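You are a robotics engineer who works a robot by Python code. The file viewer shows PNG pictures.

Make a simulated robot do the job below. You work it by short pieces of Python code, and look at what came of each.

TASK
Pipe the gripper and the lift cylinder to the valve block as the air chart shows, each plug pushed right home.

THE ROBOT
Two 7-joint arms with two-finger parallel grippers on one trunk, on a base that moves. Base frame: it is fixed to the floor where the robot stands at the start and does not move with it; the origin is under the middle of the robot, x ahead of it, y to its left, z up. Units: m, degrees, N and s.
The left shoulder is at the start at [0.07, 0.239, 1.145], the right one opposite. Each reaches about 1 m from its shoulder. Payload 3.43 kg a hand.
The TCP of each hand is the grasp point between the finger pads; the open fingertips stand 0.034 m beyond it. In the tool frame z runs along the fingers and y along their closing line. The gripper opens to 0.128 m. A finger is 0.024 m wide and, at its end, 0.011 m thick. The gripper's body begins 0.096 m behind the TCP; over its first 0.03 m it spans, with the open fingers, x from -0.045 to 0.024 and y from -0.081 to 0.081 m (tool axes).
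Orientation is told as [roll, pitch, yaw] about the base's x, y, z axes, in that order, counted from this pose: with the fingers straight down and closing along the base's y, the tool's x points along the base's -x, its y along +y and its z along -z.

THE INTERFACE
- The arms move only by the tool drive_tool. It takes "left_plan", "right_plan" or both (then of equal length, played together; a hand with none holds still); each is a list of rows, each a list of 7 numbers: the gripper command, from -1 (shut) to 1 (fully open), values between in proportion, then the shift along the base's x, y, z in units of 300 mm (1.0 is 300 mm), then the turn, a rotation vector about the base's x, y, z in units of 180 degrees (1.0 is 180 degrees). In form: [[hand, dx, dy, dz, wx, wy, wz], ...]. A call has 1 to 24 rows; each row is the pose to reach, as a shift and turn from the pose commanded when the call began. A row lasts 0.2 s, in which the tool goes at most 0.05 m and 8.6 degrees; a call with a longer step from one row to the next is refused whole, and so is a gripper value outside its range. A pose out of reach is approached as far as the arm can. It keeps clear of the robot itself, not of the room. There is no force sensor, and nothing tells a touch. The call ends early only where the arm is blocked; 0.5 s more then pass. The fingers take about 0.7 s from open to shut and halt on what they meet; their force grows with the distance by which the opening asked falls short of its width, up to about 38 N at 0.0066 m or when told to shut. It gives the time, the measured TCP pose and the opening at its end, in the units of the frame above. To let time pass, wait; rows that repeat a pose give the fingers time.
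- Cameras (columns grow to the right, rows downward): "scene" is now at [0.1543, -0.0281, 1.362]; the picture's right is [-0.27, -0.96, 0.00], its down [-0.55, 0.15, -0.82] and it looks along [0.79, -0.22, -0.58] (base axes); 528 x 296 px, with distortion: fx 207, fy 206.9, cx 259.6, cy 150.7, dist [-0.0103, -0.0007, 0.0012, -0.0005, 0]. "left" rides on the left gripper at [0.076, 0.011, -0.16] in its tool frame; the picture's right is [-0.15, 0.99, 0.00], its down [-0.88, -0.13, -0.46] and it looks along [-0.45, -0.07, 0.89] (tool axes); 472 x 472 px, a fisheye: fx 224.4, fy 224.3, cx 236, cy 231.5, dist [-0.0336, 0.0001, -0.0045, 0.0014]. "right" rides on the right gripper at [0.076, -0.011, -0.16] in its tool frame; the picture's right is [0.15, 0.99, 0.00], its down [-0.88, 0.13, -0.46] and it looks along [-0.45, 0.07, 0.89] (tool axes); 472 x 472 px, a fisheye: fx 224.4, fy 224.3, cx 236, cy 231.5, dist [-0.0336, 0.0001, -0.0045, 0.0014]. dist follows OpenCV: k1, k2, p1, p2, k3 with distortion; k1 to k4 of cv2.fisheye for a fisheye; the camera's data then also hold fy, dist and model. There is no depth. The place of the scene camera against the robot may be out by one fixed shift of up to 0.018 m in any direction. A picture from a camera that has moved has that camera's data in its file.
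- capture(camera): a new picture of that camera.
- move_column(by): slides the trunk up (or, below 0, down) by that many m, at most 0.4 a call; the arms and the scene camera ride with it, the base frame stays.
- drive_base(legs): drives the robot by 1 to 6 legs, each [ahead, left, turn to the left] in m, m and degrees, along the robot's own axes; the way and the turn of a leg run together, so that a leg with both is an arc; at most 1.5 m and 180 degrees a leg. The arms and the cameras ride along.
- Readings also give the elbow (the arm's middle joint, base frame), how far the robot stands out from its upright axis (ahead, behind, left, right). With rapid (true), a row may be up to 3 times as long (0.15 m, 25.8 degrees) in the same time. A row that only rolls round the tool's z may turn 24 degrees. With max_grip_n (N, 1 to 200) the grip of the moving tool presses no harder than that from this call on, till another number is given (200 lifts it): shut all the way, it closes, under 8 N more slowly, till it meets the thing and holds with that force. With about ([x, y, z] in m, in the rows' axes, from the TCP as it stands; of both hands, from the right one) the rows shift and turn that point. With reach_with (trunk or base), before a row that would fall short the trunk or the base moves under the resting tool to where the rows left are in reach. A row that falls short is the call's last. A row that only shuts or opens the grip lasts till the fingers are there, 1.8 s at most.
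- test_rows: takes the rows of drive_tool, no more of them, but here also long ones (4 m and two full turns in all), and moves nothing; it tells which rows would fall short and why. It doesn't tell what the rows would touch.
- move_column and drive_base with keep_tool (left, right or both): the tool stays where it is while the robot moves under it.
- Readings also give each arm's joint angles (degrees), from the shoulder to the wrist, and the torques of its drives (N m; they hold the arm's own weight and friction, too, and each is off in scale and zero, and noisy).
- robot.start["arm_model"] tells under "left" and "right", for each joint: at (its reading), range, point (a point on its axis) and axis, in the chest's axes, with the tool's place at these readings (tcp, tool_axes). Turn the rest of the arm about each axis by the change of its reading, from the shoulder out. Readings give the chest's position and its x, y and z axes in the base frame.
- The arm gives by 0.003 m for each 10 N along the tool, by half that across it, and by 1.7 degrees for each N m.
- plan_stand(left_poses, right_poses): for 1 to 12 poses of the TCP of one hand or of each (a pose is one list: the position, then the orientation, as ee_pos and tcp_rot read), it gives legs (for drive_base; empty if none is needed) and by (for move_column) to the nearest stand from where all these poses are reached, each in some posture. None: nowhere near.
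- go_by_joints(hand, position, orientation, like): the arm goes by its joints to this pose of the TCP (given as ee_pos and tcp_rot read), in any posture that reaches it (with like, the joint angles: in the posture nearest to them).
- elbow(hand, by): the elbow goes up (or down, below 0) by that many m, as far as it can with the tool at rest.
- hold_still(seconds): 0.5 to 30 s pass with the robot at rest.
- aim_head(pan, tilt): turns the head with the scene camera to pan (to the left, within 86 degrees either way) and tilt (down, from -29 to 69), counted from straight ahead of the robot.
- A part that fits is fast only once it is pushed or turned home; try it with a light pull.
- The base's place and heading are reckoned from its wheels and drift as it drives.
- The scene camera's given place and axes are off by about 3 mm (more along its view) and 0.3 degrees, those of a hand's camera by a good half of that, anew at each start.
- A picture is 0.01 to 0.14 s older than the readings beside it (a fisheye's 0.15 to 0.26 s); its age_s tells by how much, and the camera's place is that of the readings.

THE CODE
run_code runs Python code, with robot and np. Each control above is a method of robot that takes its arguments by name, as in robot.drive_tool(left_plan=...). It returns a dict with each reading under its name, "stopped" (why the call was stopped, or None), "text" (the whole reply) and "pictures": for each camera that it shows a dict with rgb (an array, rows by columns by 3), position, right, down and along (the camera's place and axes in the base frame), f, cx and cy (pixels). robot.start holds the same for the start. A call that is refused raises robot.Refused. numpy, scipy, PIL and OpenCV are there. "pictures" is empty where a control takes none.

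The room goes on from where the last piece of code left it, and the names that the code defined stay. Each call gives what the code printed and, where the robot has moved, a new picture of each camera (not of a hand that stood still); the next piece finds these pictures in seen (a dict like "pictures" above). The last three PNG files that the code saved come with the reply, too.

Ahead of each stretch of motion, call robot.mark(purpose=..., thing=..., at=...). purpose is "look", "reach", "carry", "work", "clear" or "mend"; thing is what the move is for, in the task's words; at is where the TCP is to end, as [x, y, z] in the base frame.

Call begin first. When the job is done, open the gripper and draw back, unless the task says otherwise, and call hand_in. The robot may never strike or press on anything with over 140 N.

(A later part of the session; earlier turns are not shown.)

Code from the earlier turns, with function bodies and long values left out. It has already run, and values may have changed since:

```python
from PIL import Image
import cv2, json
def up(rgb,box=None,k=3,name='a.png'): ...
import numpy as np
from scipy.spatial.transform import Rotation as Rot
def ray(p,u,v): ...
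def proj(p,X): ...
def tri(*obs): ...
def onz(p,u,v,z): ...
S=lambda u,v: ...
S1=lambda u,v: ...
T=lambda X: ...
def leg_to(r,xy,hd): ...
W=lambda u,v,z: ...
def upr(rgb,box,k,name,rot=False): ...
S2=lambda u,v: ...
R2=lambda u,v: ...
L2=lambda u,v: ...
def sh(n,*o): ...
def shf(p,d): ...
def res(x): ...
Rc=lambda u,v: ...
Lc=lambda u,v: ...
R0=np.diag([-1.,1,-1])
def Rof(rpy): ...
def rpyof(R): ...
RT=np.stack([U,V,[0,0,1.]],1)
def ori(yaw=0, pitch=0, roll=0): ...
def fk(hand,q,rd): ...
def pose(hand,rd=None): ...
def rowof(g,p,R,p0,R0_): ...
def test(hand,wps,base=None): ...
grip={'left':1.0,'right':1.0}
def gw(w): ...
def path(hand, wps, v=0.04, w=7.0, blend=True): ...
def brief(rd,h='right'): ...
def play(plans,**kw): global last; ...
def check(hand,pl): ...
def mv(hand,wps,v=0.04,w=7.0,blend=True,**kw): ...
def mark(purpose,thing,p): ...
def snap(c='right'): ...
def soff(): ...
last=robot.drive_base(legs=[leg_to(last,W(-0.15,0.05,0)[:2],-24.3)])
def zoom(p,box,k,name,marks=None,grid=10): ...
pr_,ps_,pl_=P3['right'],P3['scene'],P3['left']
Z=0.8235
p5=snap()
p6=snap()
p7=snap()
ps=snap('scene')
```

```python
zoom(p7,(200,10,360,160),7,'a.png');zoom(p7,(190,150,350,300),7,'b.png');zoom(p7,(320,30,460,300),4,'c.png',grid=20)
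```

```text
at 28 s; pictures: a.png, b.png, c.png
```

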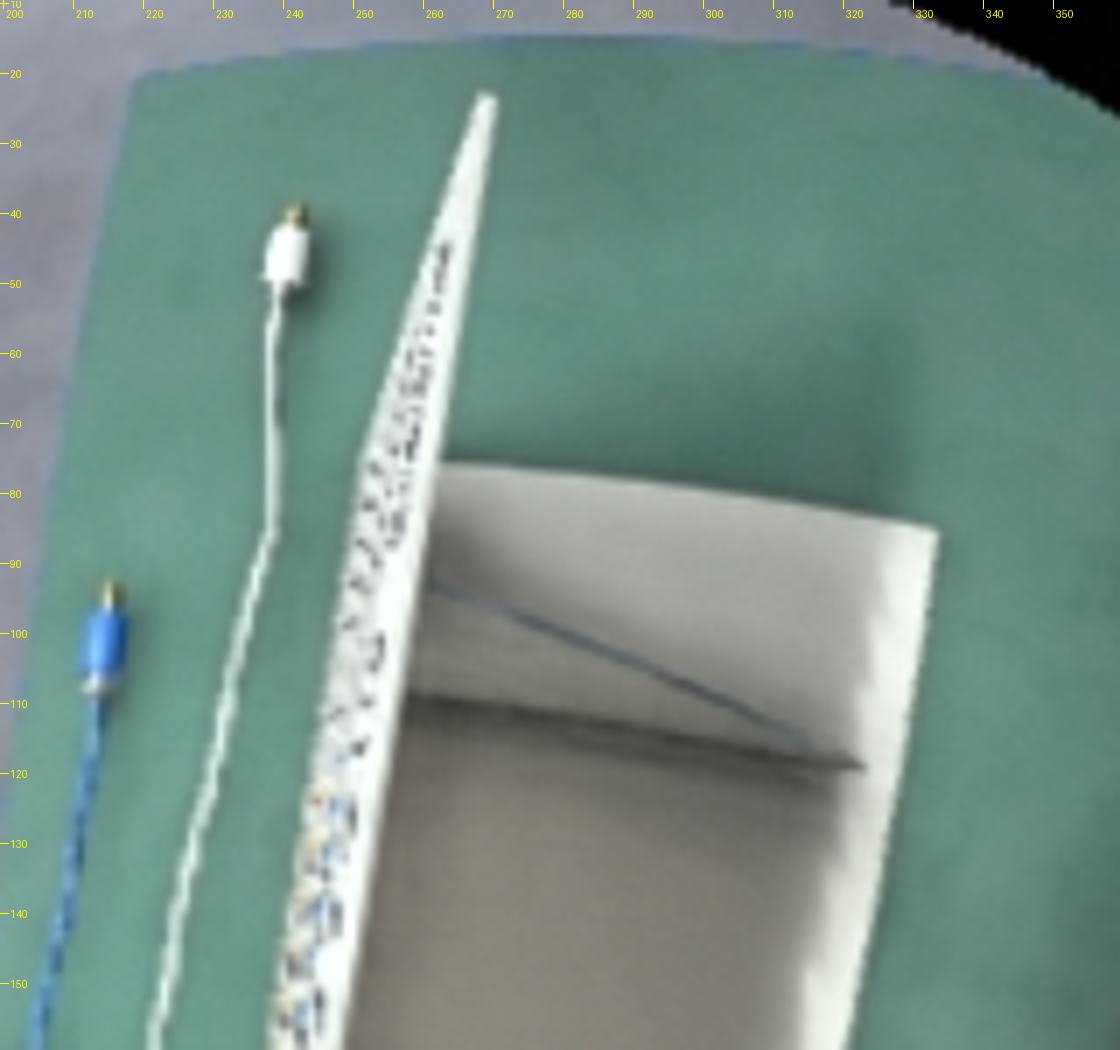

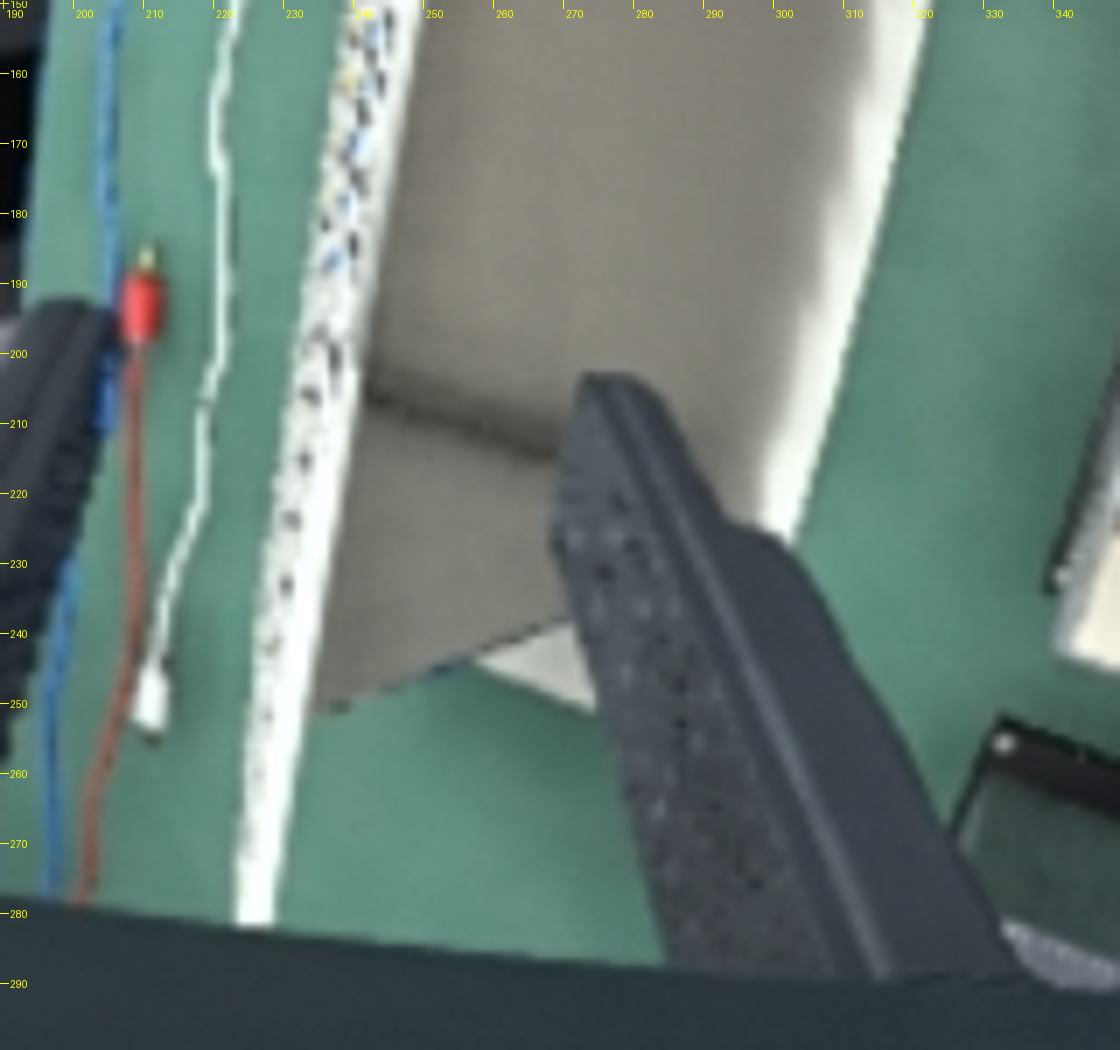

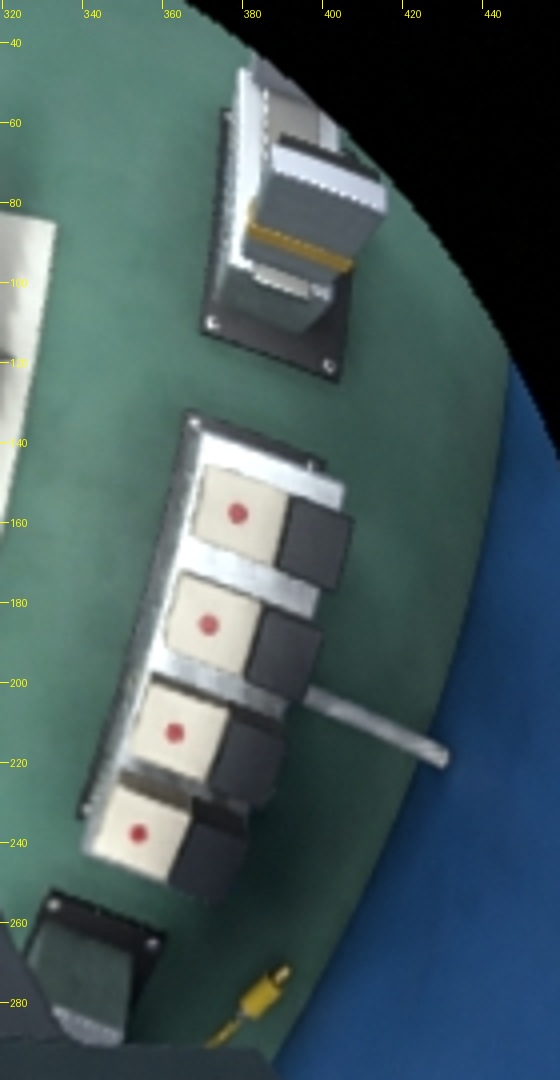

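```python
TL=sh('TL',(p7,269.3,23),R2(135,330),L2(183,605))
print('footL',T(onz(p7,333.5,85.3,Z+.003)),'foot',T(onz(p7,303,226,Z+.003)),'BL',T(onz(p7,251,75.5,Z+.002)),'b',T(onz(p7,231.5,200,Z+.002)))
for u,v in [(247,150),(238.5,200),(232,240),(226,280)]: print(T(onz(p7,u,v,1.093)))
print('gus',T(onz(p7,322,119,Z+.003)),T(onz(p7,265,215,Z+.003)))
for n,(u,v) in dict(wL=(240.7,46),bL=(214.7,101.3),rL=(209.8,193.5),wR=(211,249.5),yL=(385,277.5)).items(): print(n,T(onz(p7,u,v,Z+.009)))
print('yR',T(onz(p6,152.5,242.5,Z+.009)),T(onz(p6,159,235.5,Z+.009)))
for n,(u,v),o in [('A',(379,157.8),(202.7,143.2)),('B',(371.7,185.7),(214.2,143.3)),('C',(363.2,212.7),(226,143.3)),('D',(354.2,237.9),(237.9,143.2))]: sh(n,(p7,u,v),(ps_,*o))
zoom(ps,(120,110,430,280),5,'a.png',grid=20)
```

```text
TL [0.2797 0.3918 1.0881] [0.0035, 0.0043, 0.0048]
footL [0.3234 0.3954 0.8265] foot [0.3242 0.0678 0.8265] BL [0.1289 0.3944 0.8255] b [0.1301 0.0702 0.8255]
[0.2841 0.2332 1.093 ]
[0.2837 0.1758 1.093 ]
[0.2837 0.124  1.093 ]
[0.2843 0.0608 1.093 ]
gus [0.3105 0.3122 0.8265] [0.2276 0.0615 0.8265]
wL [0.0904 0.48   0.8325]
bL [0.0421 0.3186 0.8325]
rL [0.0655 0.0714 0.8325]
wR [ 0.0901 -0.0946  0.8325]
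yL [0.557  0.0252 0.8325]
yR [ 0.4699 -0.4865  0.8325] [ 0.4533 -0.4756  0.8325]
A [0.4329 0.2643 0.9431] [0.0009, 0.0009]
B [0.4324 0.2186 0.9437] [0.0, 0.0]
C [0.4322 0.1726 0.9442] [0.0002, 0.0002]
D [0.4325 0.1265 0.9443] [0.0001, 0.0001]
at 28 s; pictures: a.png
```

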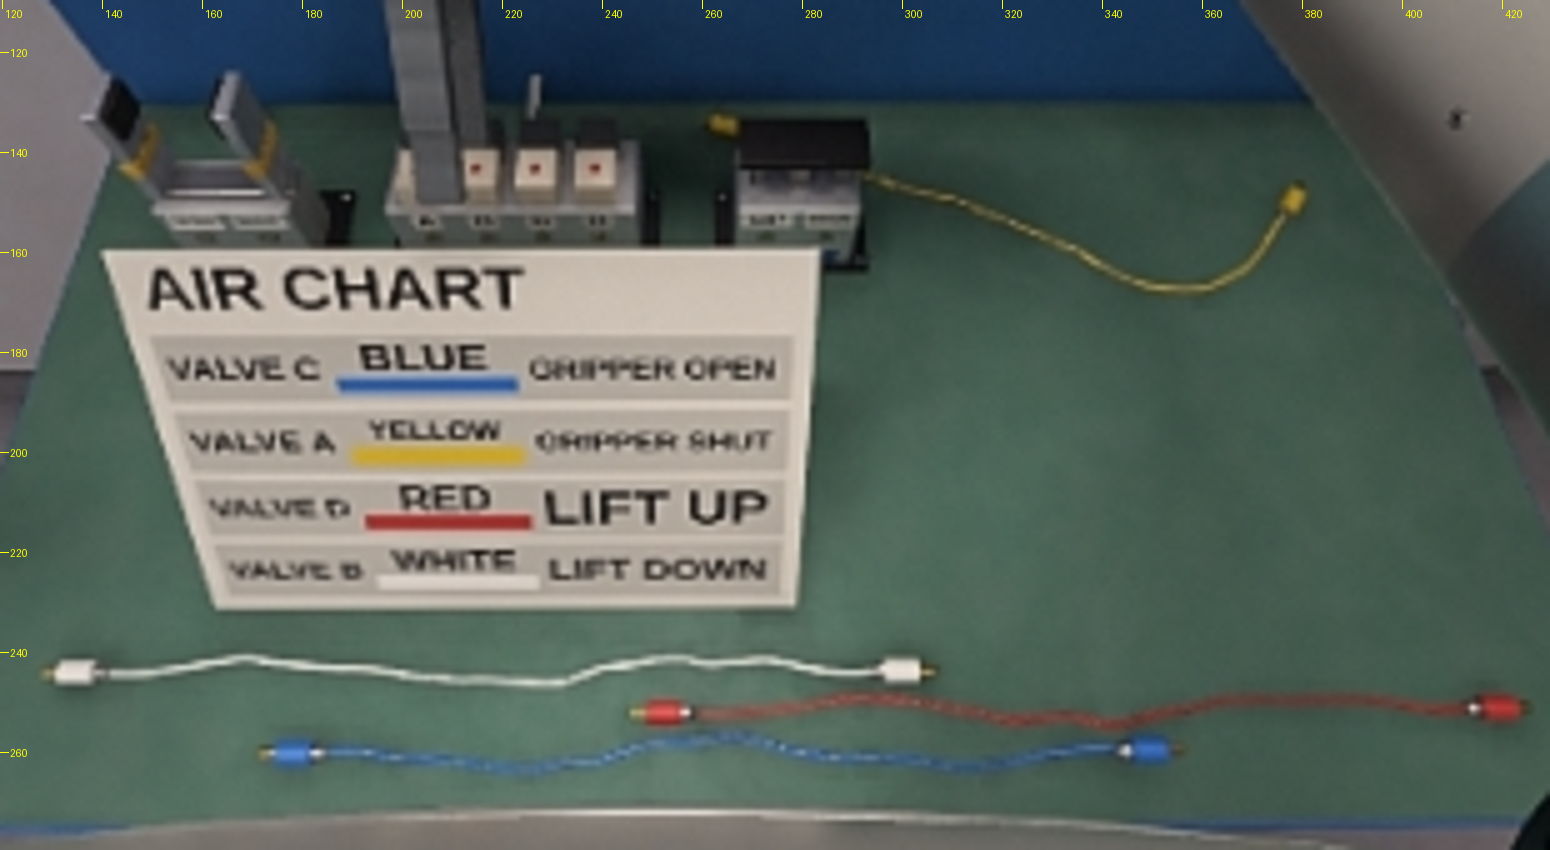

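```python
CH=np.array([0.2644,0.184,1.059]);RC=ori(-90,0,-30)
mark('reach','air chart',CH)
mv('right',[(CH+0.04*np.array([.5,0,.866]),RC,gw(0.04),0.025),(CH,RC,gw(0.02),0.018)],blend=False)
def rel(g,d=(0,0,0),n=1,hold=0,hand='right',**kw):
    global last
    dw=RT@np.array(d,float)
    rows=[[float(g)]+(dw*(i+1)/n/0.3).tolist()+[0,0,0] for i in range(n)];rows+=[rows[-1]]*hold
    last=robot.drive_tool(**{hand+'_plan':rows},**kw);grip[hand]=g;brief(last,hand);return last
rel(-1);print(last['right_joint torques'])
pa=snap()
mark('carry','air chart',(0.2644,-0.37,1.059))
rel(-1,(0,0,0.006),2);print(last['right_joint torques'])
pb=snap()
Image.fromarray(np.hstack([pa['rgb'],pb['rgb']])).save('a.png')
```

```text
right 6 every row is in reach
right T [0.2643 0.1865 1.0587] yaw,pitch,roll [-90.    0.2 -30. ] w 0.0199 q [72.5, -1.2, -95.1, 83.9, -77.2, 86.1, -5.8] elb [ 0.33 -0.15  1.31] stop None t 29.8
right T [0.2653 0.1837 1.0571] yaw,pitch,roll [-90.    0.1 -30. ] w 0.0028 q [72.4, -1.1, -95.1, 84.0, -77.2, 86.1, -5.9] elb [ 0.33 -0.15  1.31] stop None t 30.4
[19.96, -2.61, 9.57, 1.96, 0.85, 0.22, 0.16]
right T [0.2638 0.1844 1.0635] yaw,pitch,roll [-90.2   0.2 -29.8] w 0.0028 q [72.9, -1.1, -94.9, 84.6, -77.0, 86.3, -5.2] elb [ 0.33 -0.15  1.32] stop None t 31.2
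[21.24, -2.2, 10.28, 1.64, 1.5, 0.28, 0.04]
at 31 s; pictures: scene, right, a.png
```

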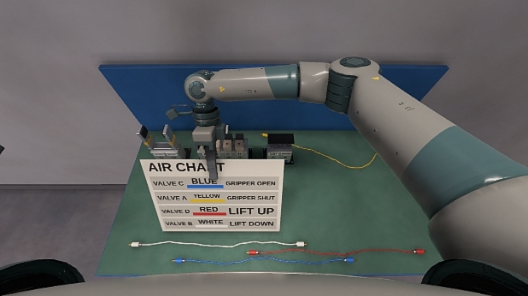

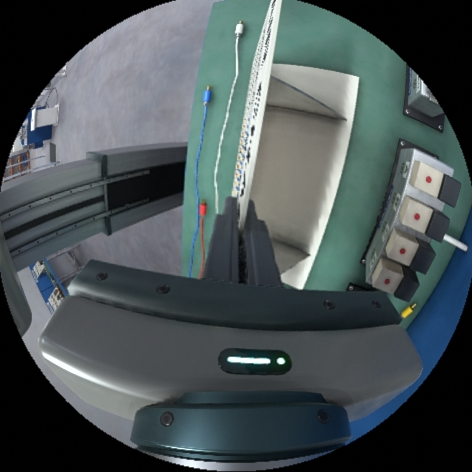

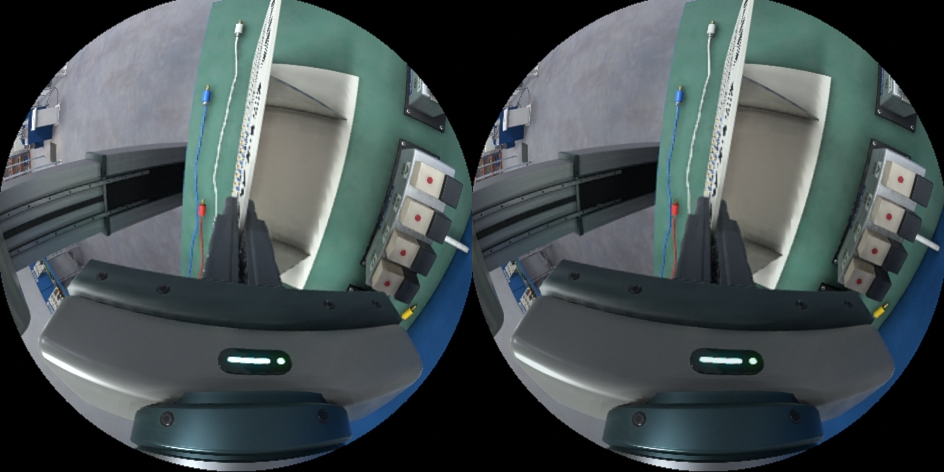

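```python
rr=robot.capture(camera='right');print(list(rr.keys()));print(rr['text'])
def camtcp(p,hand='right'):
    # tool pose from the camera's data
    A=np.array([[0.15,0.99,0.0],[-0.88,0.13,-0.46],[-0.45,0.07,0.89]])
    return None
p_,R_=pose('right');print([R_.T@np.array(pb[k]) for k in('right','down','along')],R_.T@(pb['position']-p_))
mv('right',[((0.2644,0.17,1.085),RC,None,0.02),((0.2644,-0.355,1.085),RC,None,0.035),((0.2644,-0.37,1.07),RC,None,0.015)])
pc=snap();Image.fromarray(np.hstack([pb['rgb'],pc['rgb']])).save('a.png')
```

```text
['stopped', 'text', 'taken', 'pictures']
taken
[array([0.1464, 0.9893, 0.0004]), array([-0.8797,  0.1304, -0.4573]), array([-0.4525,  0.0665,  0.8893])] [ 0.0764 -0.0119 -0.1587]
right 18 every row is in reach
right T [ 0.2655 -0.3697  1.0721] yaw,pitch,roll [-89.9  -0.1 -30.2] w 0.0028 q [75.3, 64.9, -97.2, 105.5, -81.8, 94.7, -49.5] elb [ 0.13 -0.57  1.39] stop None t 36.0
at 36 s; pictures: scene, right, a.png
```

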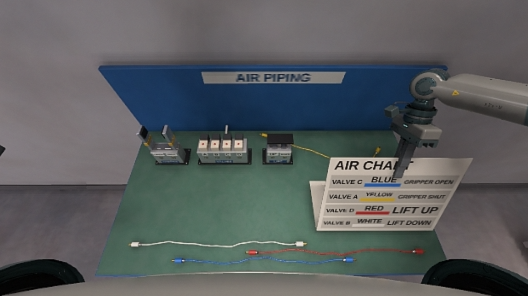

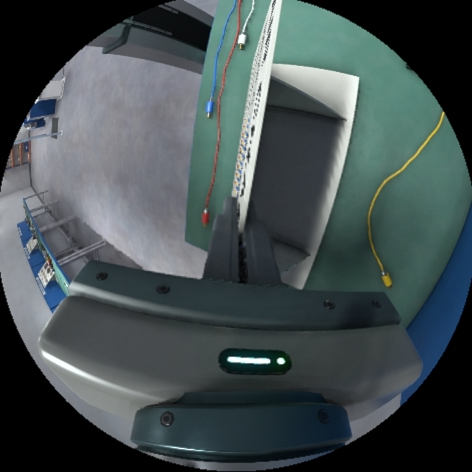

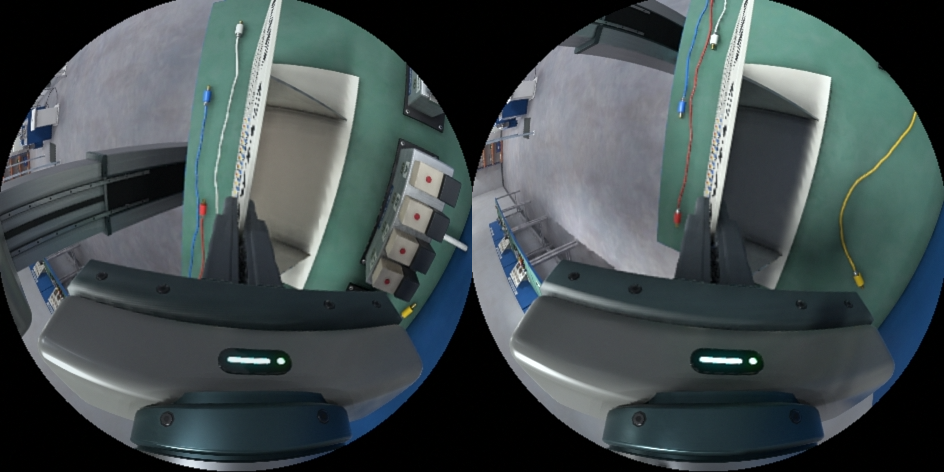

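```python
cmd={'right':(W(0.2644,-0.37,1.07),RC.copy()),'left':(W(0.16,0.55,1.36),ori(0,0))};errs=[]
def meas(hand,rd=None):
    rd=rd or last
    return np.array(rd[hand+'_ee_pos']),Rof(rd[hand+'_tcp_rot'])
def pose(hand,rd=None):
    return meas(hand,rd) if rd is not None else cmd[hand]
def brief(rd,h='right'):
    p,R=meas(h,rd);e=Rot.from_matrix(RT.T@R@R0).as_euler('yxz',degrees=True);d=RT.T@(p-cmd[h][0]);dr=RT.T@Rot.from_matrix(R@cmd[h][1].T).as_rotvec(degrees=True)
    if h=='right': errs.append(np.r_[d,dr])
    print(h,'T',T(p),'ypr',np.round([e[2],-e[0],e[1]],1),'err mm',(d*1000).round(1),dr.round(1),'w',rd[h+'_grip_width'],'q',rd[h+'_joint angles'],'tq',rd[h+'_joint torques'],'stop',rd['stopped'],'t',rd['clock'])
def play(plans,**kw):
    global last
    n=max(len(x) for x in plans.values());plans={h:x+[x[-1]]*(n-len(x)) for h,x in plans.items()}
    k=int(np.ceil(n/24));sz=int(np.ceil(n/k))
    for i in range(0,n,sz):
        a={h+'_plan':[rowof(g,p,R,*cmd[h]) for g,p,R in x[i:i+sz]] for h,x in plans.items()}
        last=robot.drive_tool(**a,**kw)
        for h,x in plans.items():
            g,p,R=x[min(i+sz,n)-1];cmd[h]=(p,R);grip[h]=g
        if last['stopped']:
            print('STOPPED',last['stopped'])
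            for h in plans: brief(last,h);cmd[h]=meas(h)
            raise RuntimeError('stopped')
    for h in plans: brief(last,h)
    return last
def rel(g,d=(0,0,0),n=1,hold=0,hand='right',**kw):
    p,R=cmd[hand];dw=RT@np.array(d,float);g=grip[hand] if g is None else g
    pl=[(float(g),p+dw*(i+1)/n,R) for i in range(n)];pl+=[pl[-1]]*hold
    return play({hand:pl},**kw)
def mv(hand,wps,v=0.04,w=7.0,blend=True,**kw):
    pl=path(hand,wps,v,w,blend)
    if not check(hand,pl): raise RuntimeError('reach')
    return play({hand:pl},**kw)
def snap(c='right'):
    p=robot.capture(camera=c)['pictures'][c]
    if c=='scene': p=shf(p,soff())
    else: p['cmd']=cmd[c];p['meas']=meas(c)
    return p
CH2=np.array([0.2644,-0.37,1.0575])
mv('right',[(CH2,RC)],v=0.005,blend=False)
mark('clear','air chart',CH2+0.11*np.array([.5,0,.866]))
rel(gw(0.045))
pd_=snap()
mv('right',[(CH2+0.09*np.array([.5,0,.866]),RC,None,0.03)])
mark('reach','yellow tube plug',(0.47,-0.487,0.85))
mv('right',[((0.40,-0.42,1.14),ori(-65,0,-12)),((0.455,-0.475,1.05),ori(-38,0,0)),((0.468,-0.485,0.94),ori(-33,0,0))])
p8=snap();zoom(p8,(170,130,310,240),9,'a.png')
```

```text
right 3 every row is in reach
right T [ 0.2649 -0.3689  1.061 ] ypr [-89.9  -0.1 -30.1] err mm [0.5 1.1 3.5] [0.1 0.1 0. ] w 0.0028 q [74.2, 64.4, -97.4, 104.8, -82.6, 93.5, -49.9] tq [13.74, 4.62, 8.77, -0.24, 0.93, 0.74, -0.05] stop None t 37.0
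right T [ 0.2658 -0.3692  1.0623] ypr [-89.9  -0.1 -30.2] err mm [1.4 0.8 4.8] [0.1 0.2 0. ] w 0.0445 q [74.2, 64.3, -97.4, 104.6, -82.5, 93.6, -49.9] tq [13.93, 4.55, 8.32, -0.63, 0.62, 0.55, -0.08] stop None t 37.6
right 3 every row is in reach
right T [ 0.3096 -0.3703  1.1383] ypr [-89.9  -0.1 -30.2] err mm [ 0.2 -0.3  2.9] [0.1 0.2 0. ] w 0.0445 q [80.9, 62.2, -93.2, 100.5, -77.3, 103.1, -50.7] tq [15.25, 2.84, 9.3, -1.24, 0.6, 0.54, 0.05] stop None t 38.7
right 12 every row is in reach
right T [ 0.469  -0.4853  0.9428] ypr [-33.   -0.7   0. ] err mm [ 1.  -0.3  2.8] [0.4 0.6 0. ] w 0.0445 q [65.8, 55.8, -92.6, 68.0, -94.0, 64.1, -133.8] tq [16.57, 8.32, 7.56, -1.65, -0.1, 0.14, 0.05] stop None t 41.6
at 42 s; pictures: scene, right, a.png
```

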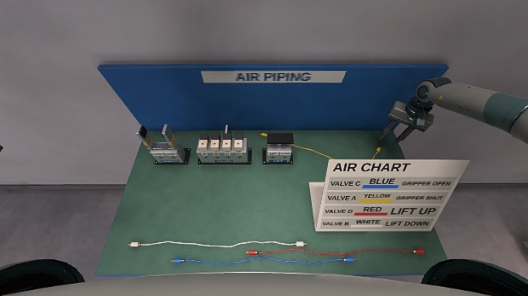

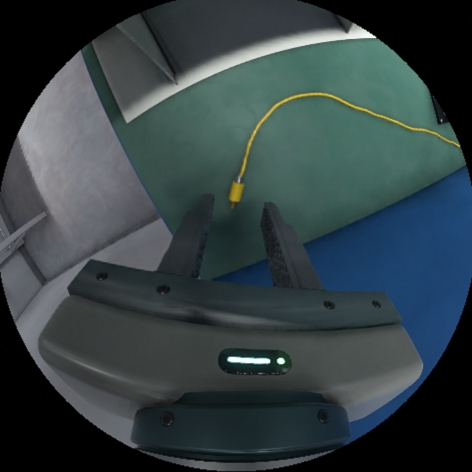

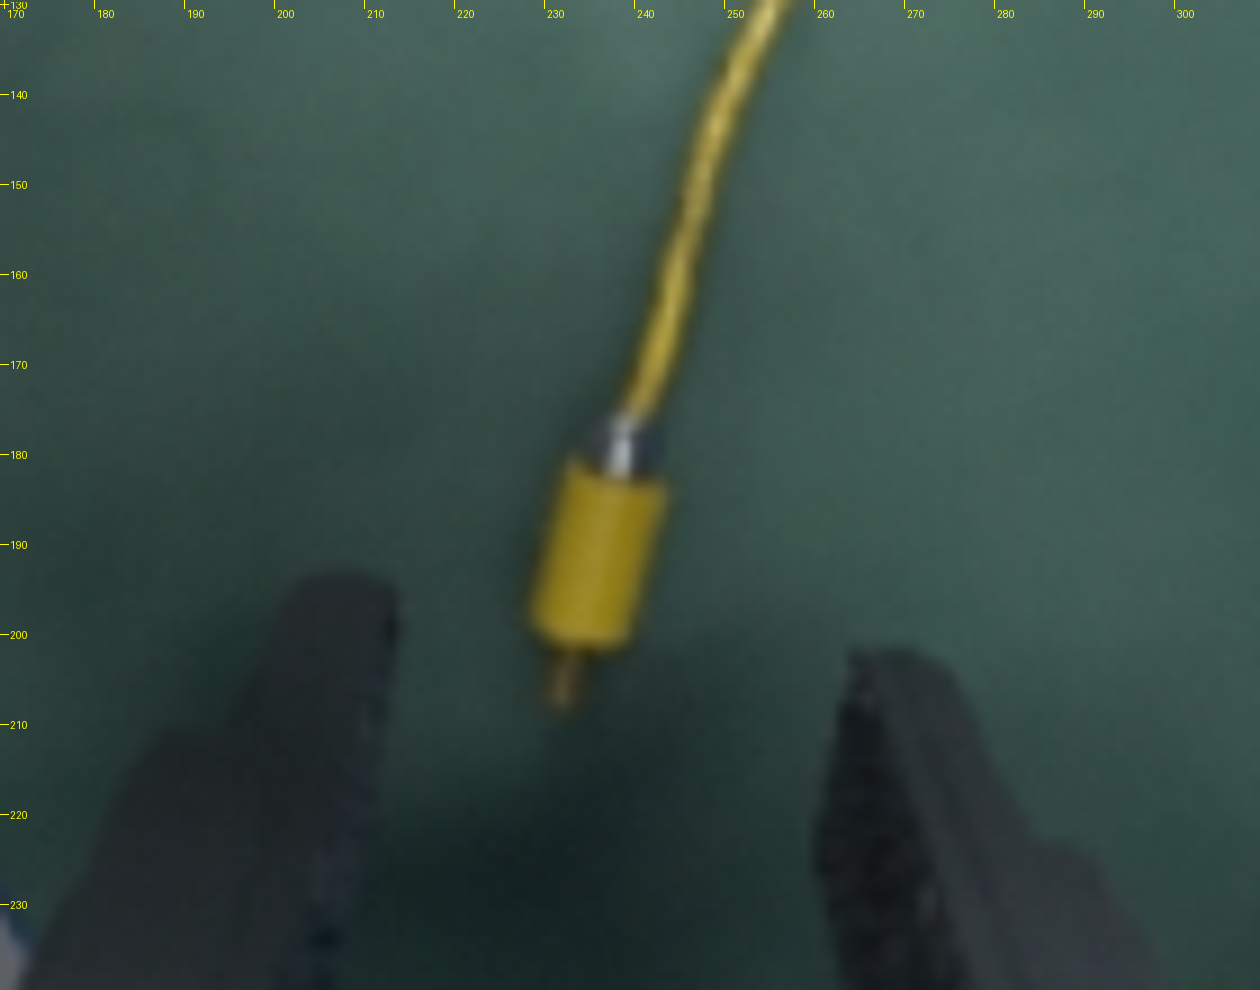

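```python
bias=np.mean(errs,0);print(bias)
cmd['right']=(cmd['right'][0]+RT@np.array([0.0007,0.0002,0.0031]),cmd['right'][1]);errs.clear()
def rays(p,uu,vv):
    x=(uu-p['cx'])/p['f'];y=(vv-p['cy'])/p['fy'];rd=np.maximum(np.hypot(x,y),1e-9);k=p['dist'];th=rd.copy()
    for _ in range(8):
        th-=(th*(1+k[0]*th**2+k[1]*th**4+k[2]*th**6+k[3]*th**8)-rd)/(1+3*k[0]*th**2+5*k[1]*th**4+7*k[2]*th**6+9*k[3]*th**8)
    d=np.stack([np.sin(th)*x/rd,np.sin(th)*y/rd,np.cos(th)],-1)@np.array([p['right'],p['down'],p['along']])
    return d/np.linalg.norm(d,axis=-1,keepdims=True)
def hitcyl(o,D,c,a,s0,s1,r):
    oc=o-c;oa=oc@a;da=D@a;op=oc-oa*a;Dp=D-da[...,None]*a
    A=(Dp*Dp).sum(-1);B=Dp@op;C=op@op-r*r;dis=B*B-A*C;sq=np.sqrt(np.maximum(dis,0))
    t0=(-B-sq)/A;t1=(-B+sq)/A;da=np.where(abs(da)<1e-9,1e-9,da);ta=(s0-oa)/da;tb=(s1-oa)/da
    lo=np.maximum(t0,np.minimum(ta,tb));hi=np.minimum(t1,np.maximum(ta,tb))
    return np.where((dis>0)&(lo<hi),lo,np.inf)
PL=dict(r=0.009,h=0.013,tl=0.012,tr=0.003,fl=0.009,fr=0.006)
def circ(c,a,s,r,n=28):
    e1=np.cross(a,[0,0,1.]);e1/=np.linalg.norm(e1);e2=np.cross(a,e1);t=np.linspace(0,2*np.pi,n,endpoint=False)
    return c+s*a+r*(np.outer(np.cos(t),e1)+np.outer(np.sin(t),e2))
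def plugpts(c,a):
    return np.vstack([circ(c,a,PL['h'],PL['r']),circ(c,a,-PL['h'],PL['r']),circ(c,a,PL['h']+PL['tl'],PL['tr'],10),circ(c,a,-PL['h']-PL['fl'],PL['fr'],10)])
def dirn(yaw,el=0): y=np.radians(yaw);e=np.radians(el);return RT@np.array([np.cos(y)*np.cos(e),np.sin(y)*np.cos(e),np.sin(e)])
def colscore(rgb,col):
    f=rgb.astype(float);R_,G_,B_=f[...,0],f[...,1],f[...,2];S_=R_+G_+B_+1
    return {'yellow':((R_+G_)/2-B_)/S_*3+(R_-G_)/S_*2,'red':(R_-G_)/S_*3,'blue':(B_-G_)/S_*3+(B_-R_)/S_,'white':f.min(-1)/100}[col]
from scipy.optimize import minimize
def fitplug(p,col,u,v,yaw,free=False,name='a.png',z=None):
    z=z or Z+PL['r'];c0=proj(p,W(u,v,z));m=24;x0_,y0_=int(c0[0])-m,int(c0[1])-m
    sc=colscore(p['rgb'][y0_:y0_+2*m,x0_:x0_+2*m],col);bg=np.median(sc);fg=np.percentile(sc,96);mk=np.clip((sc-bg)/(fg-bg),0,1)
    ss=3;g=(np.arange(2*m*ss)+.5)/ss-.5;uu,vv=np.meshgrid(x0_+g,y0_+g);D=rays(p,uu,vv);o=np.array(p['position'])
    def ren(x):
        c=W(x[0]/1e3,x[1]/1e3,z);a=dirn(x[2]);r_,h_=(x[3]/1e3,x[4]/1e3) if free else (PL['r'],PL['h'])
        tb=hitcyl(o,D,c,a,-h_,h_,r_);tf=hitcyl(o,D,c,a,-h_-PL['fl'],-h_,PL['fr'])
        im=(tb<tf).astype(np.float32).reshape(2*m,ss,2*m,ss).mean((1,3));return cv2.GaussianBlur(im,(0,0),0.7)
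    x=np.array([u*1e3,v*1e3,yaw]+([PL['r']*1e3,PL['h']*1e3] if free else []))
    for st in (4,1):
        sx=np.vstack([x]+[x+np.eye(len(x))[i]*st*[1,1,3,.3,.3][i] for i in range(len(x))])
        x=minimize(lambda x:((ren(x)-mk)**2).sum(),x,method='Nelder-Mead',options=dict(initial_simplex=sx,xatol=.03,fatol=.01)).x
    c=W(x[0]/1e3,x[1]/1e3,z);cc=proj(p,c).astype(int)
    zoom(p,(cc[0]-40,cc[1]-30,cc[0]+40,cc[1]+30),12,name,proj(p,plugpts(c,dirn(x[2]))))
    print('plug',x.round(2));return x[0]/1e3,x[1]/1e3,x[2]
print(T(onz(p8,236,191,Z+.009)),T(onz(p8,231.7,208.5,Z+.009)),T(onz(p8,239.5,176,Z+.009)))
fp=fitplug(p8,'yellow',0.470,-0.487,-36,free=True)
```

```text
[0.0008 0.0003 0.0035 0.1703 0.2718 0.0001]
[ 0.4713 -0.4863  0.8325] [ 0.4904 -0.5011  0.8325] [ 0.4554 -0.4744  0.8325]
plug [ 471.26 -486.66  -38.55    7.57   13.06]
at 42 s; pictures: a.png
```

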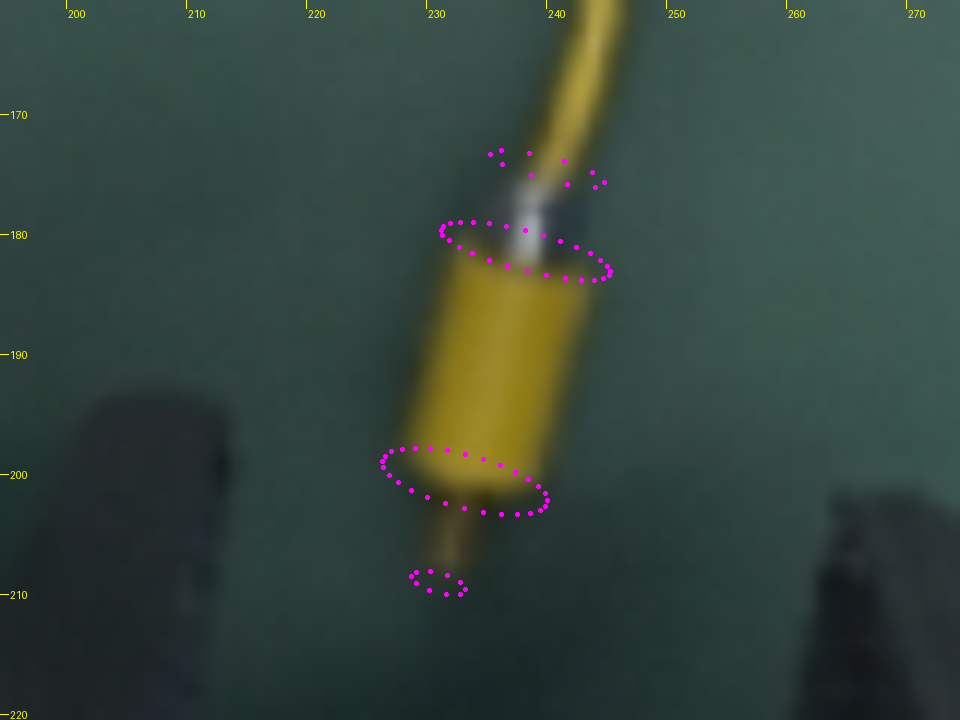

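```python
PL.update(r=0.008,tl=0.011,fl=0.008)
PITCH=15
def grasp_tcp(u,v,yaw,back=0.003,clear=0.001):
    R=ori(yaw,PITCH);G=W(u,v,Z+PL['r'])-back*dirn(yaw);s_=np.radians(PITCH)
    d=(PL['r']-clear-0.012*np.sin(s_))/np.cos(s_)
    return T(G-(0.034-d)*R[:,2]),R
b2=(-0.19,0.18)
print(test('right',[((0.47,-0.25,1.2),ori(-38,30)),((0.3,-0.05,1.6),ori(-20,70)),((0.25,0.2,1.2),ori(0,40)),((0.375,0.40,0.915),ori(0,15)),((0.2,0.0,1.0),ori(-90,15)),((0.2,-0.05,0.86),ori(-90,15)),((0.375,0.264,0.915),ori(0,15)),((0.065,-0.5,0.86),ori(-90,15)),((0.375,-0.056,0.915),ori(0,15)),((0.09,-0.09,0.86),ori(-90,15)),((0.2644,-0.37,1.06),RC)],b2))
print(test('left',[((0.09,0.47,0.86),ori(90,15)),((0.375,0.218,0.915),ori(0,15)),((0.065,0.2,1.0),ori(60,15)),((0.065,0.07,0.86),ori(90,15)),((0.375,0.126,0.915),ori(0,15)),((0.04,0.31,0.86),ori(90,15)),((0.375,0.45,0.915),ori(0,15))],b2))
g,Rg=grasp_tcp(*fp);print(g)
mark('reach','yellow tube plug',g)
mv('right',[(g+[-0.004,0.003,0.025],Rg,gw(0.036),0.025),(g,Rg,gw(0.032),0.012)])
p9=snap();zoom(p9,(190,165,290,245),12,'a.png')
```

```text
Traceback (most recent call last):
  File "code25", line 9, in <module>
    print(test('right',[((0.47,-0.25,1.2),ori(-38,30)),((0.3,-0.05,1.6),ori(-20,70)),((0.25,0.2,1.2),ori(0,40)),((0.375,0.40,0.915),ori(0,15)),((0.2,0.0,1.0),ori(-90,15)),((0.2,-0.05,0.86),ori(-90,15)),((0.375,0.264,0.915),ori(0,15)),((0.065,-0.5,0.86),ori(-90,15)),((0.375,-0.056,0.915),ori(0,15)),((0.09,-0.09,0.86),ori(-90,15)),((0.2644,-0.37,1.06),RC)],b2))
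          ~~~~^^^^^^^^^^^^^^^^^^^^^^^^^^^^^^^^^^^^^^^^^^^^^^^^^^^^^^^^^^^^^^^^^^^^^^^^^^^^^^^^^^^^^^^^^^^^^^^^^^^^^^^^^^^^^^^^^^^^^^^^^^^^^^^^^^^^^^^^^^^^^^^^^^^^^^^^^^^^^^^^^^^^^^^^^^^^^^^^^^^^^^^^^^^^^^^^^^^^^^^^^^^^^^^^^^^^^^^^^^^^^^^^^^^^^^^^^^^^^^^^^^^^^^^^^^^^^^^^^^^^^^^^^^^^^^^^^^^^^^^^^^^^^^^^^^^^^^^^^^^^^^^^^^^^^^^^^^^^^^^^^^^^^^^^^^^^^^^^^^^^^^^^^^
  File "code10", line 13, in test
    return robot.test_rows(**{hand+'_plan':rows})['text']
           ~~~~~~~~~~~~~~~^^^^^^^^^^^^^^^^^^^^^^^
Refused: row 10 goes too far
at 42 s; pictures: scene
```

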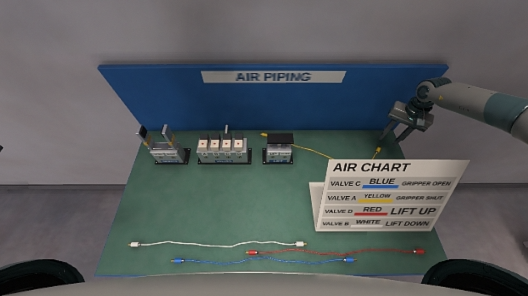

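```python
print(test('right',[((0.47,-0.25,1.2),ori(-38,30)),((0.3,-0.05,1.6),ori(-20,70)),((0.25,0.2,1.2),ori(0,40)),((0.375,0.40,0.915),ori(0,15)),((0.2,0.0,1.0),ori(-90,15)),((0.2,-0.05,0.86),ori(-90,15)),((0.375,0.264,0.915),ori(0,15))],b2))
print(test('right',[((0.065,-0.5,0.86),ori(-90,15)),((0.375,-0.056,0.915),ori(0,15)),((0.09,-0.09,0.86),ori(-90,15)),((0.2644,-0.37,1.06),RC)],b2))
print(test('left',[((0.09,0.47,0.86),ori(90,15)),((0.375,0.218,0.915),ori(0,15)),((0.065,0.2,1.0),ori(60,15)),((0.065,0.07,0.86),ori(90,15)),((0.375,0.126,0.915),ori(0,15)),((0.04,0.31,0.86),ori(90,15)),((0.375,0.45,0.915),ori(0,15))],b2))
g,Rg=grasp_tcp(*fp);print(g)
mark('reach','yellow tube plug',g)
mv('right',[(g+[-0.004,0.003,0.025],Rg,gw(0.036),0.025),(g,Rg,gw(0.032),0.012)])
p9=snap();zoom(p9,(190,165,290,245),12,'a.png')
```

```text
right hand would fall short: row 3, 4 (row 3: joint 4 at its end (1 is at the shoulder); short by 0.411 m and 32.0 degrees; another posture of the arm reaches the last pose; with reach_with the robot looks for a place from which the rows are in reach)
every row is in reach
left hand would fall short: row 1, 2 (row 1: joint 4 at its end (1 is at the shoulder); short by 0.438 m and 73.0 degrees; another posture of the arm reaches the last pose; with reach_with the robot looks for a place from which the rows are in reach)
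[ 0.4628 -0.48    0.8604]
right 5 every row is in reach
right T [ 0.4633 -0.4793  0.8606] ypr [-38.2  14.8  -0.3] err mm [0.4 0.6 0.2] [-0.1  0.3  0.4] w 0.0318 q [59.0, 54.0, -98.4, 72.8, -117.4, 47.3, -106.8] tq [16.16, 8.73, 7.41, -1.71, -0.25, 0.19, -0.03] stop None t 43.5
at 43 s; pictures: scene, right, a.png
```

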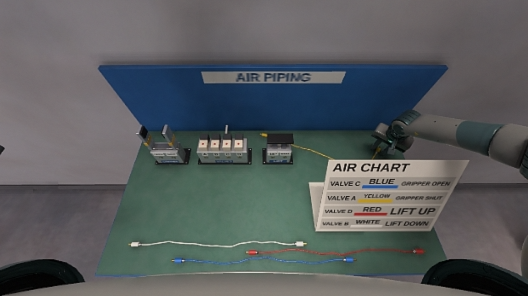

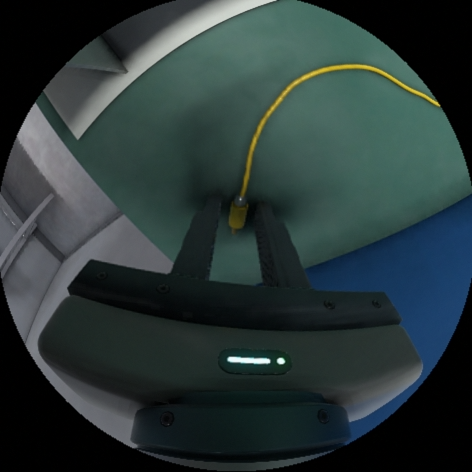

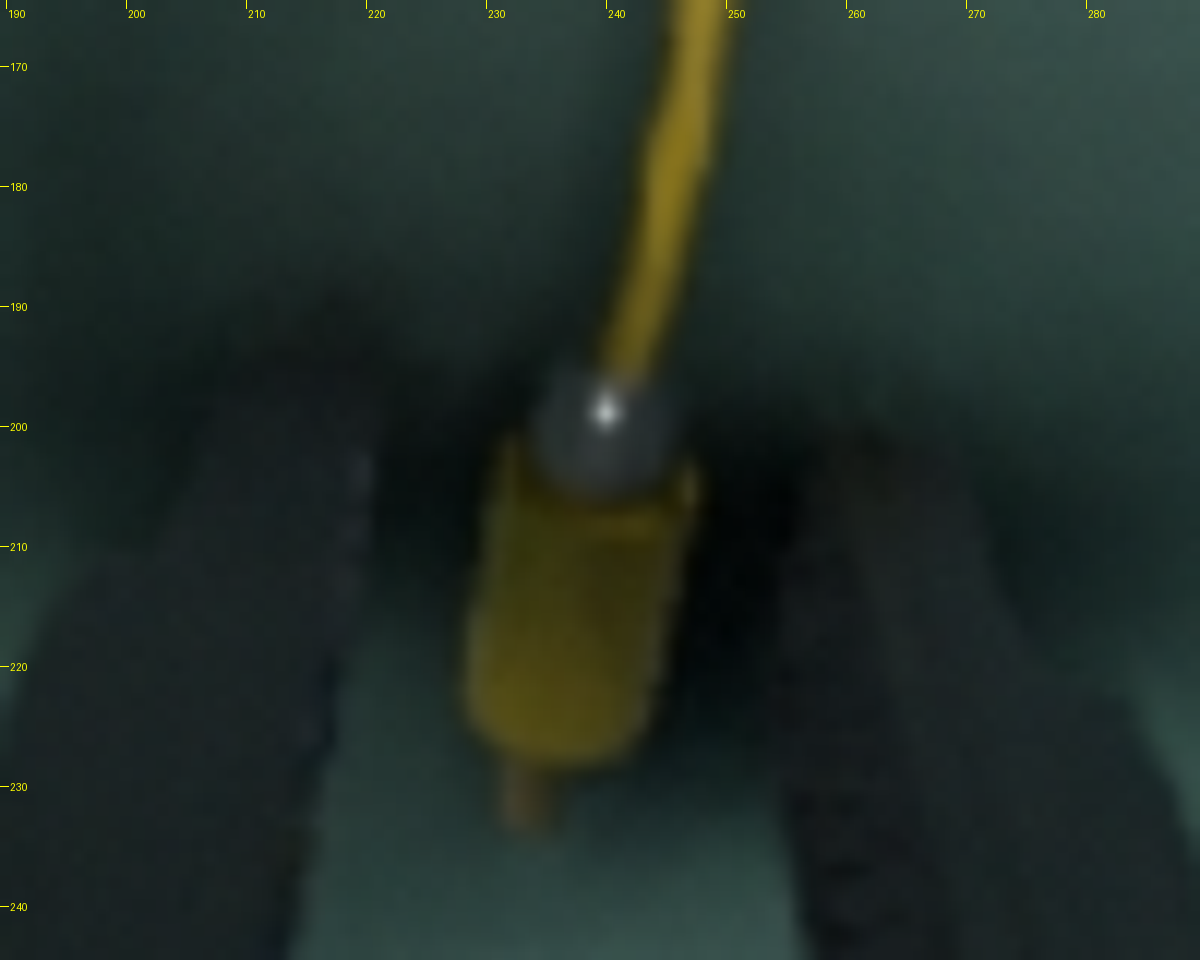

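```python
rel(-1)
p10=snap()
mark('carry','yellow tube',(0.47,-0.42,1.15))
mv('right',[(g+[0,0,0.03],Rg,None,0.02),((0.48,-0.44,1.15),ori(-45,20),None,0.035)])
p11=snap()
zoom(p10,(200,180,280,245),9,'a.png');zoom(p11,(200,180,280,245),9,'b.png')
```

```text
right T [ 0.4631 -0.4789  0.8607] ypr [-38.2  15.1   0. ] err mm [0.2 1.1 0.3] [-0.1 -0.1  0.4] w 0.0138 q [58.9, 54.2, -98.4, 73.2, -118.1, 47.0, -106.2] tq [15.1, 9.72, 7.38, -1.71, -0.37, 0.11, 0.02] stop None t 44.0
right 10 every row is in reach
right T [ 0.4789 -0.4405  1.1491] ypr [-45.1  19.6  -0.2] err mm [-1.1 -0.5 -0.9] [ 0.1  0.4 -0.1] w 0.0138 q [82.3, 64.3, -90.6, 101.5, -114.5, 81.3, -94.7] tq [15.52, 2.38, 9.83, -1.6, -0.76, 0.09, 0.04] stop None t 46.7
at 47 s; pictures: scene, right, a.png, b.png
```

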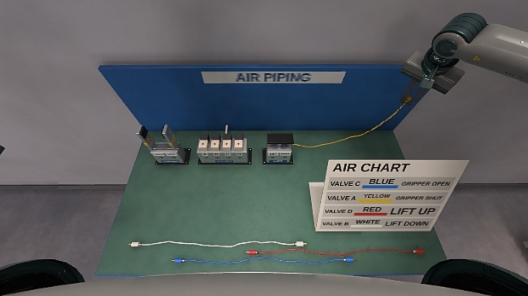

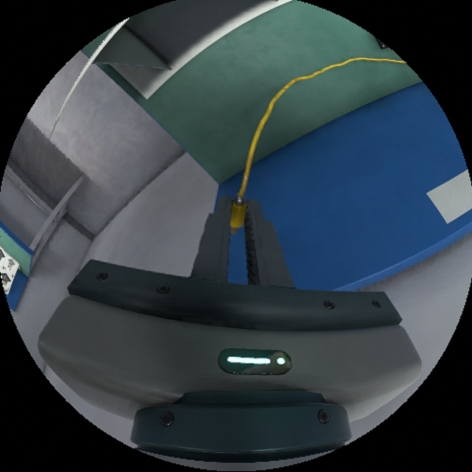

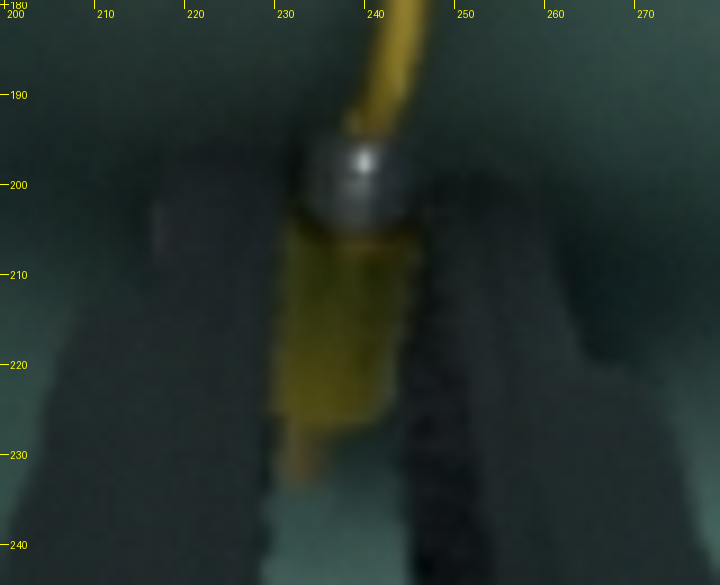

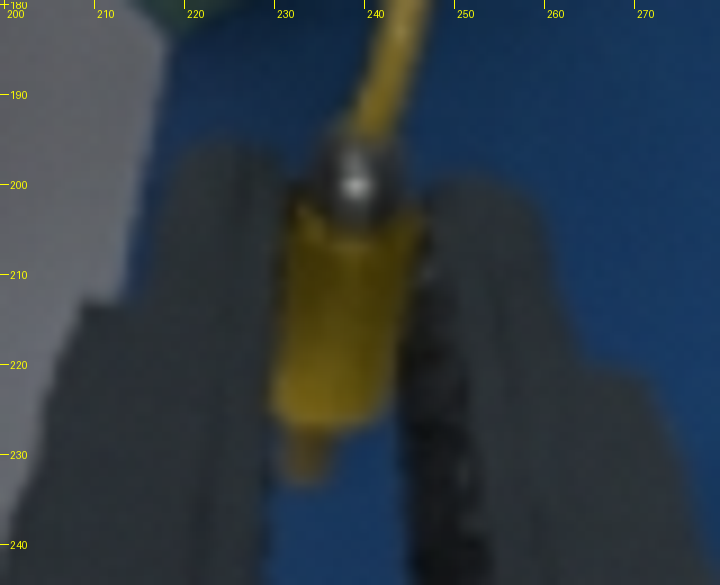

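```python
mark('carry','yellow tube',(0.48,-0.2,1.61))
mv('right',[((0.50,-0.38,1.38),ori(-45,40)),((0.48,-0.20,1.61),ori(-35,65))],v=0.035)
ps=snap('scene');zoom(ps,(220,20,420,220),5,'a.png',grid=20)
```

```text
right 16 every row is in reach
right T [ 0.4788 -0.1979  1.6102] ypr [-34.8  64.8  -0.1] err mm [-1.2  2.1  0.2] [0.  0.2 0.2] w 0.0138 q [141.1, 31.9, -110.7, 114.4, -110.0, 101.6, -76.2] tq [14.16, -2.59, 6.96, -9.35, -1.79, 0.31, -0.06] stop None t 50.9
at 51 s; pictures: scene, right, a.png
```

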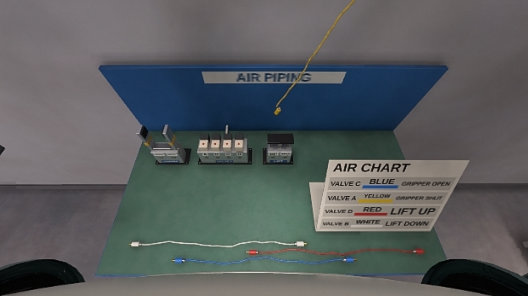

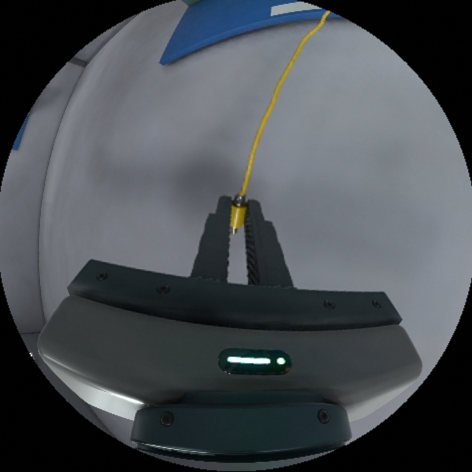

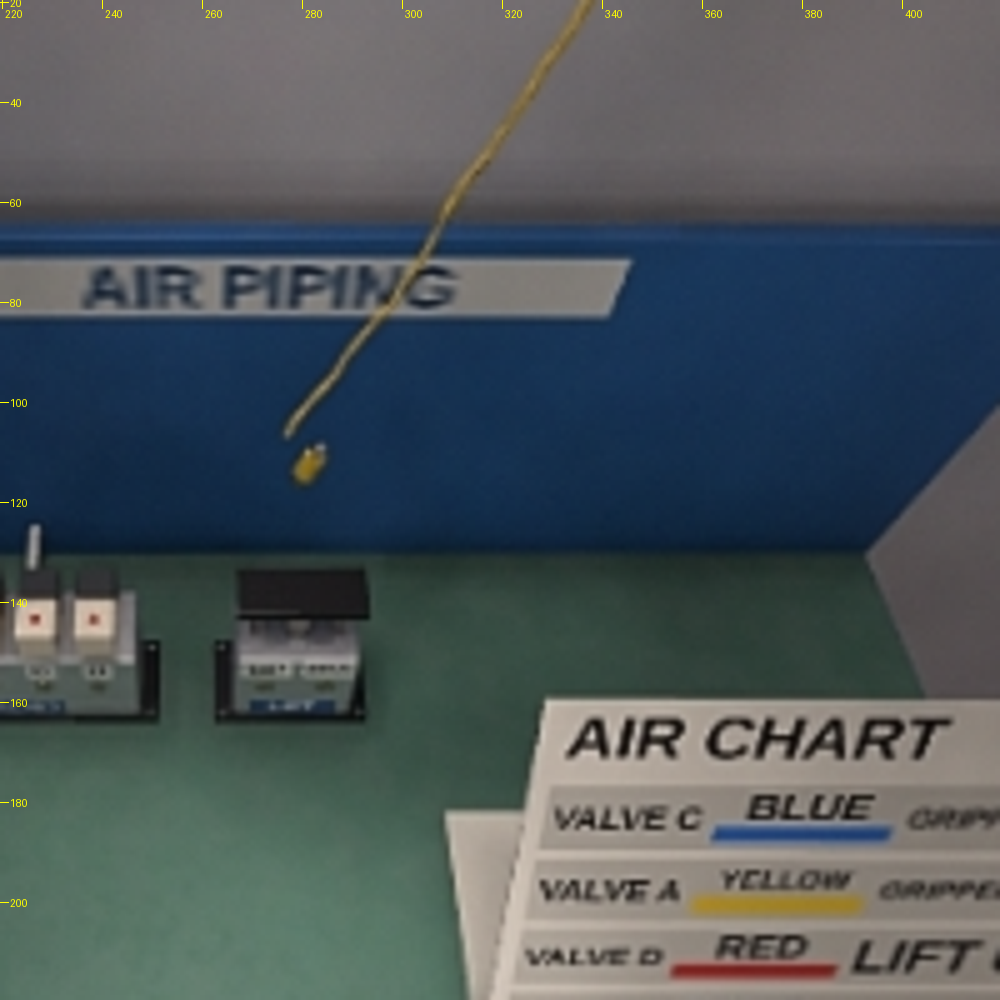

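```python
p12=snap();ims=[]
import time
for i in range(4):
    q=snap('scene');ims.append(cv2.resize(q['rgb'][60:160,240:340],None,fx=4,fy=4,interpolation=cv2.INTER_CUBIC));time.sleep(0.3)
Image.fromarray(np.hstack(ims)).save('a.png')
zoom(p12,(205,185,275,245),16,'b.png',grid=5)
```

```text
at 55 s; pictures: a.png, b.png
```

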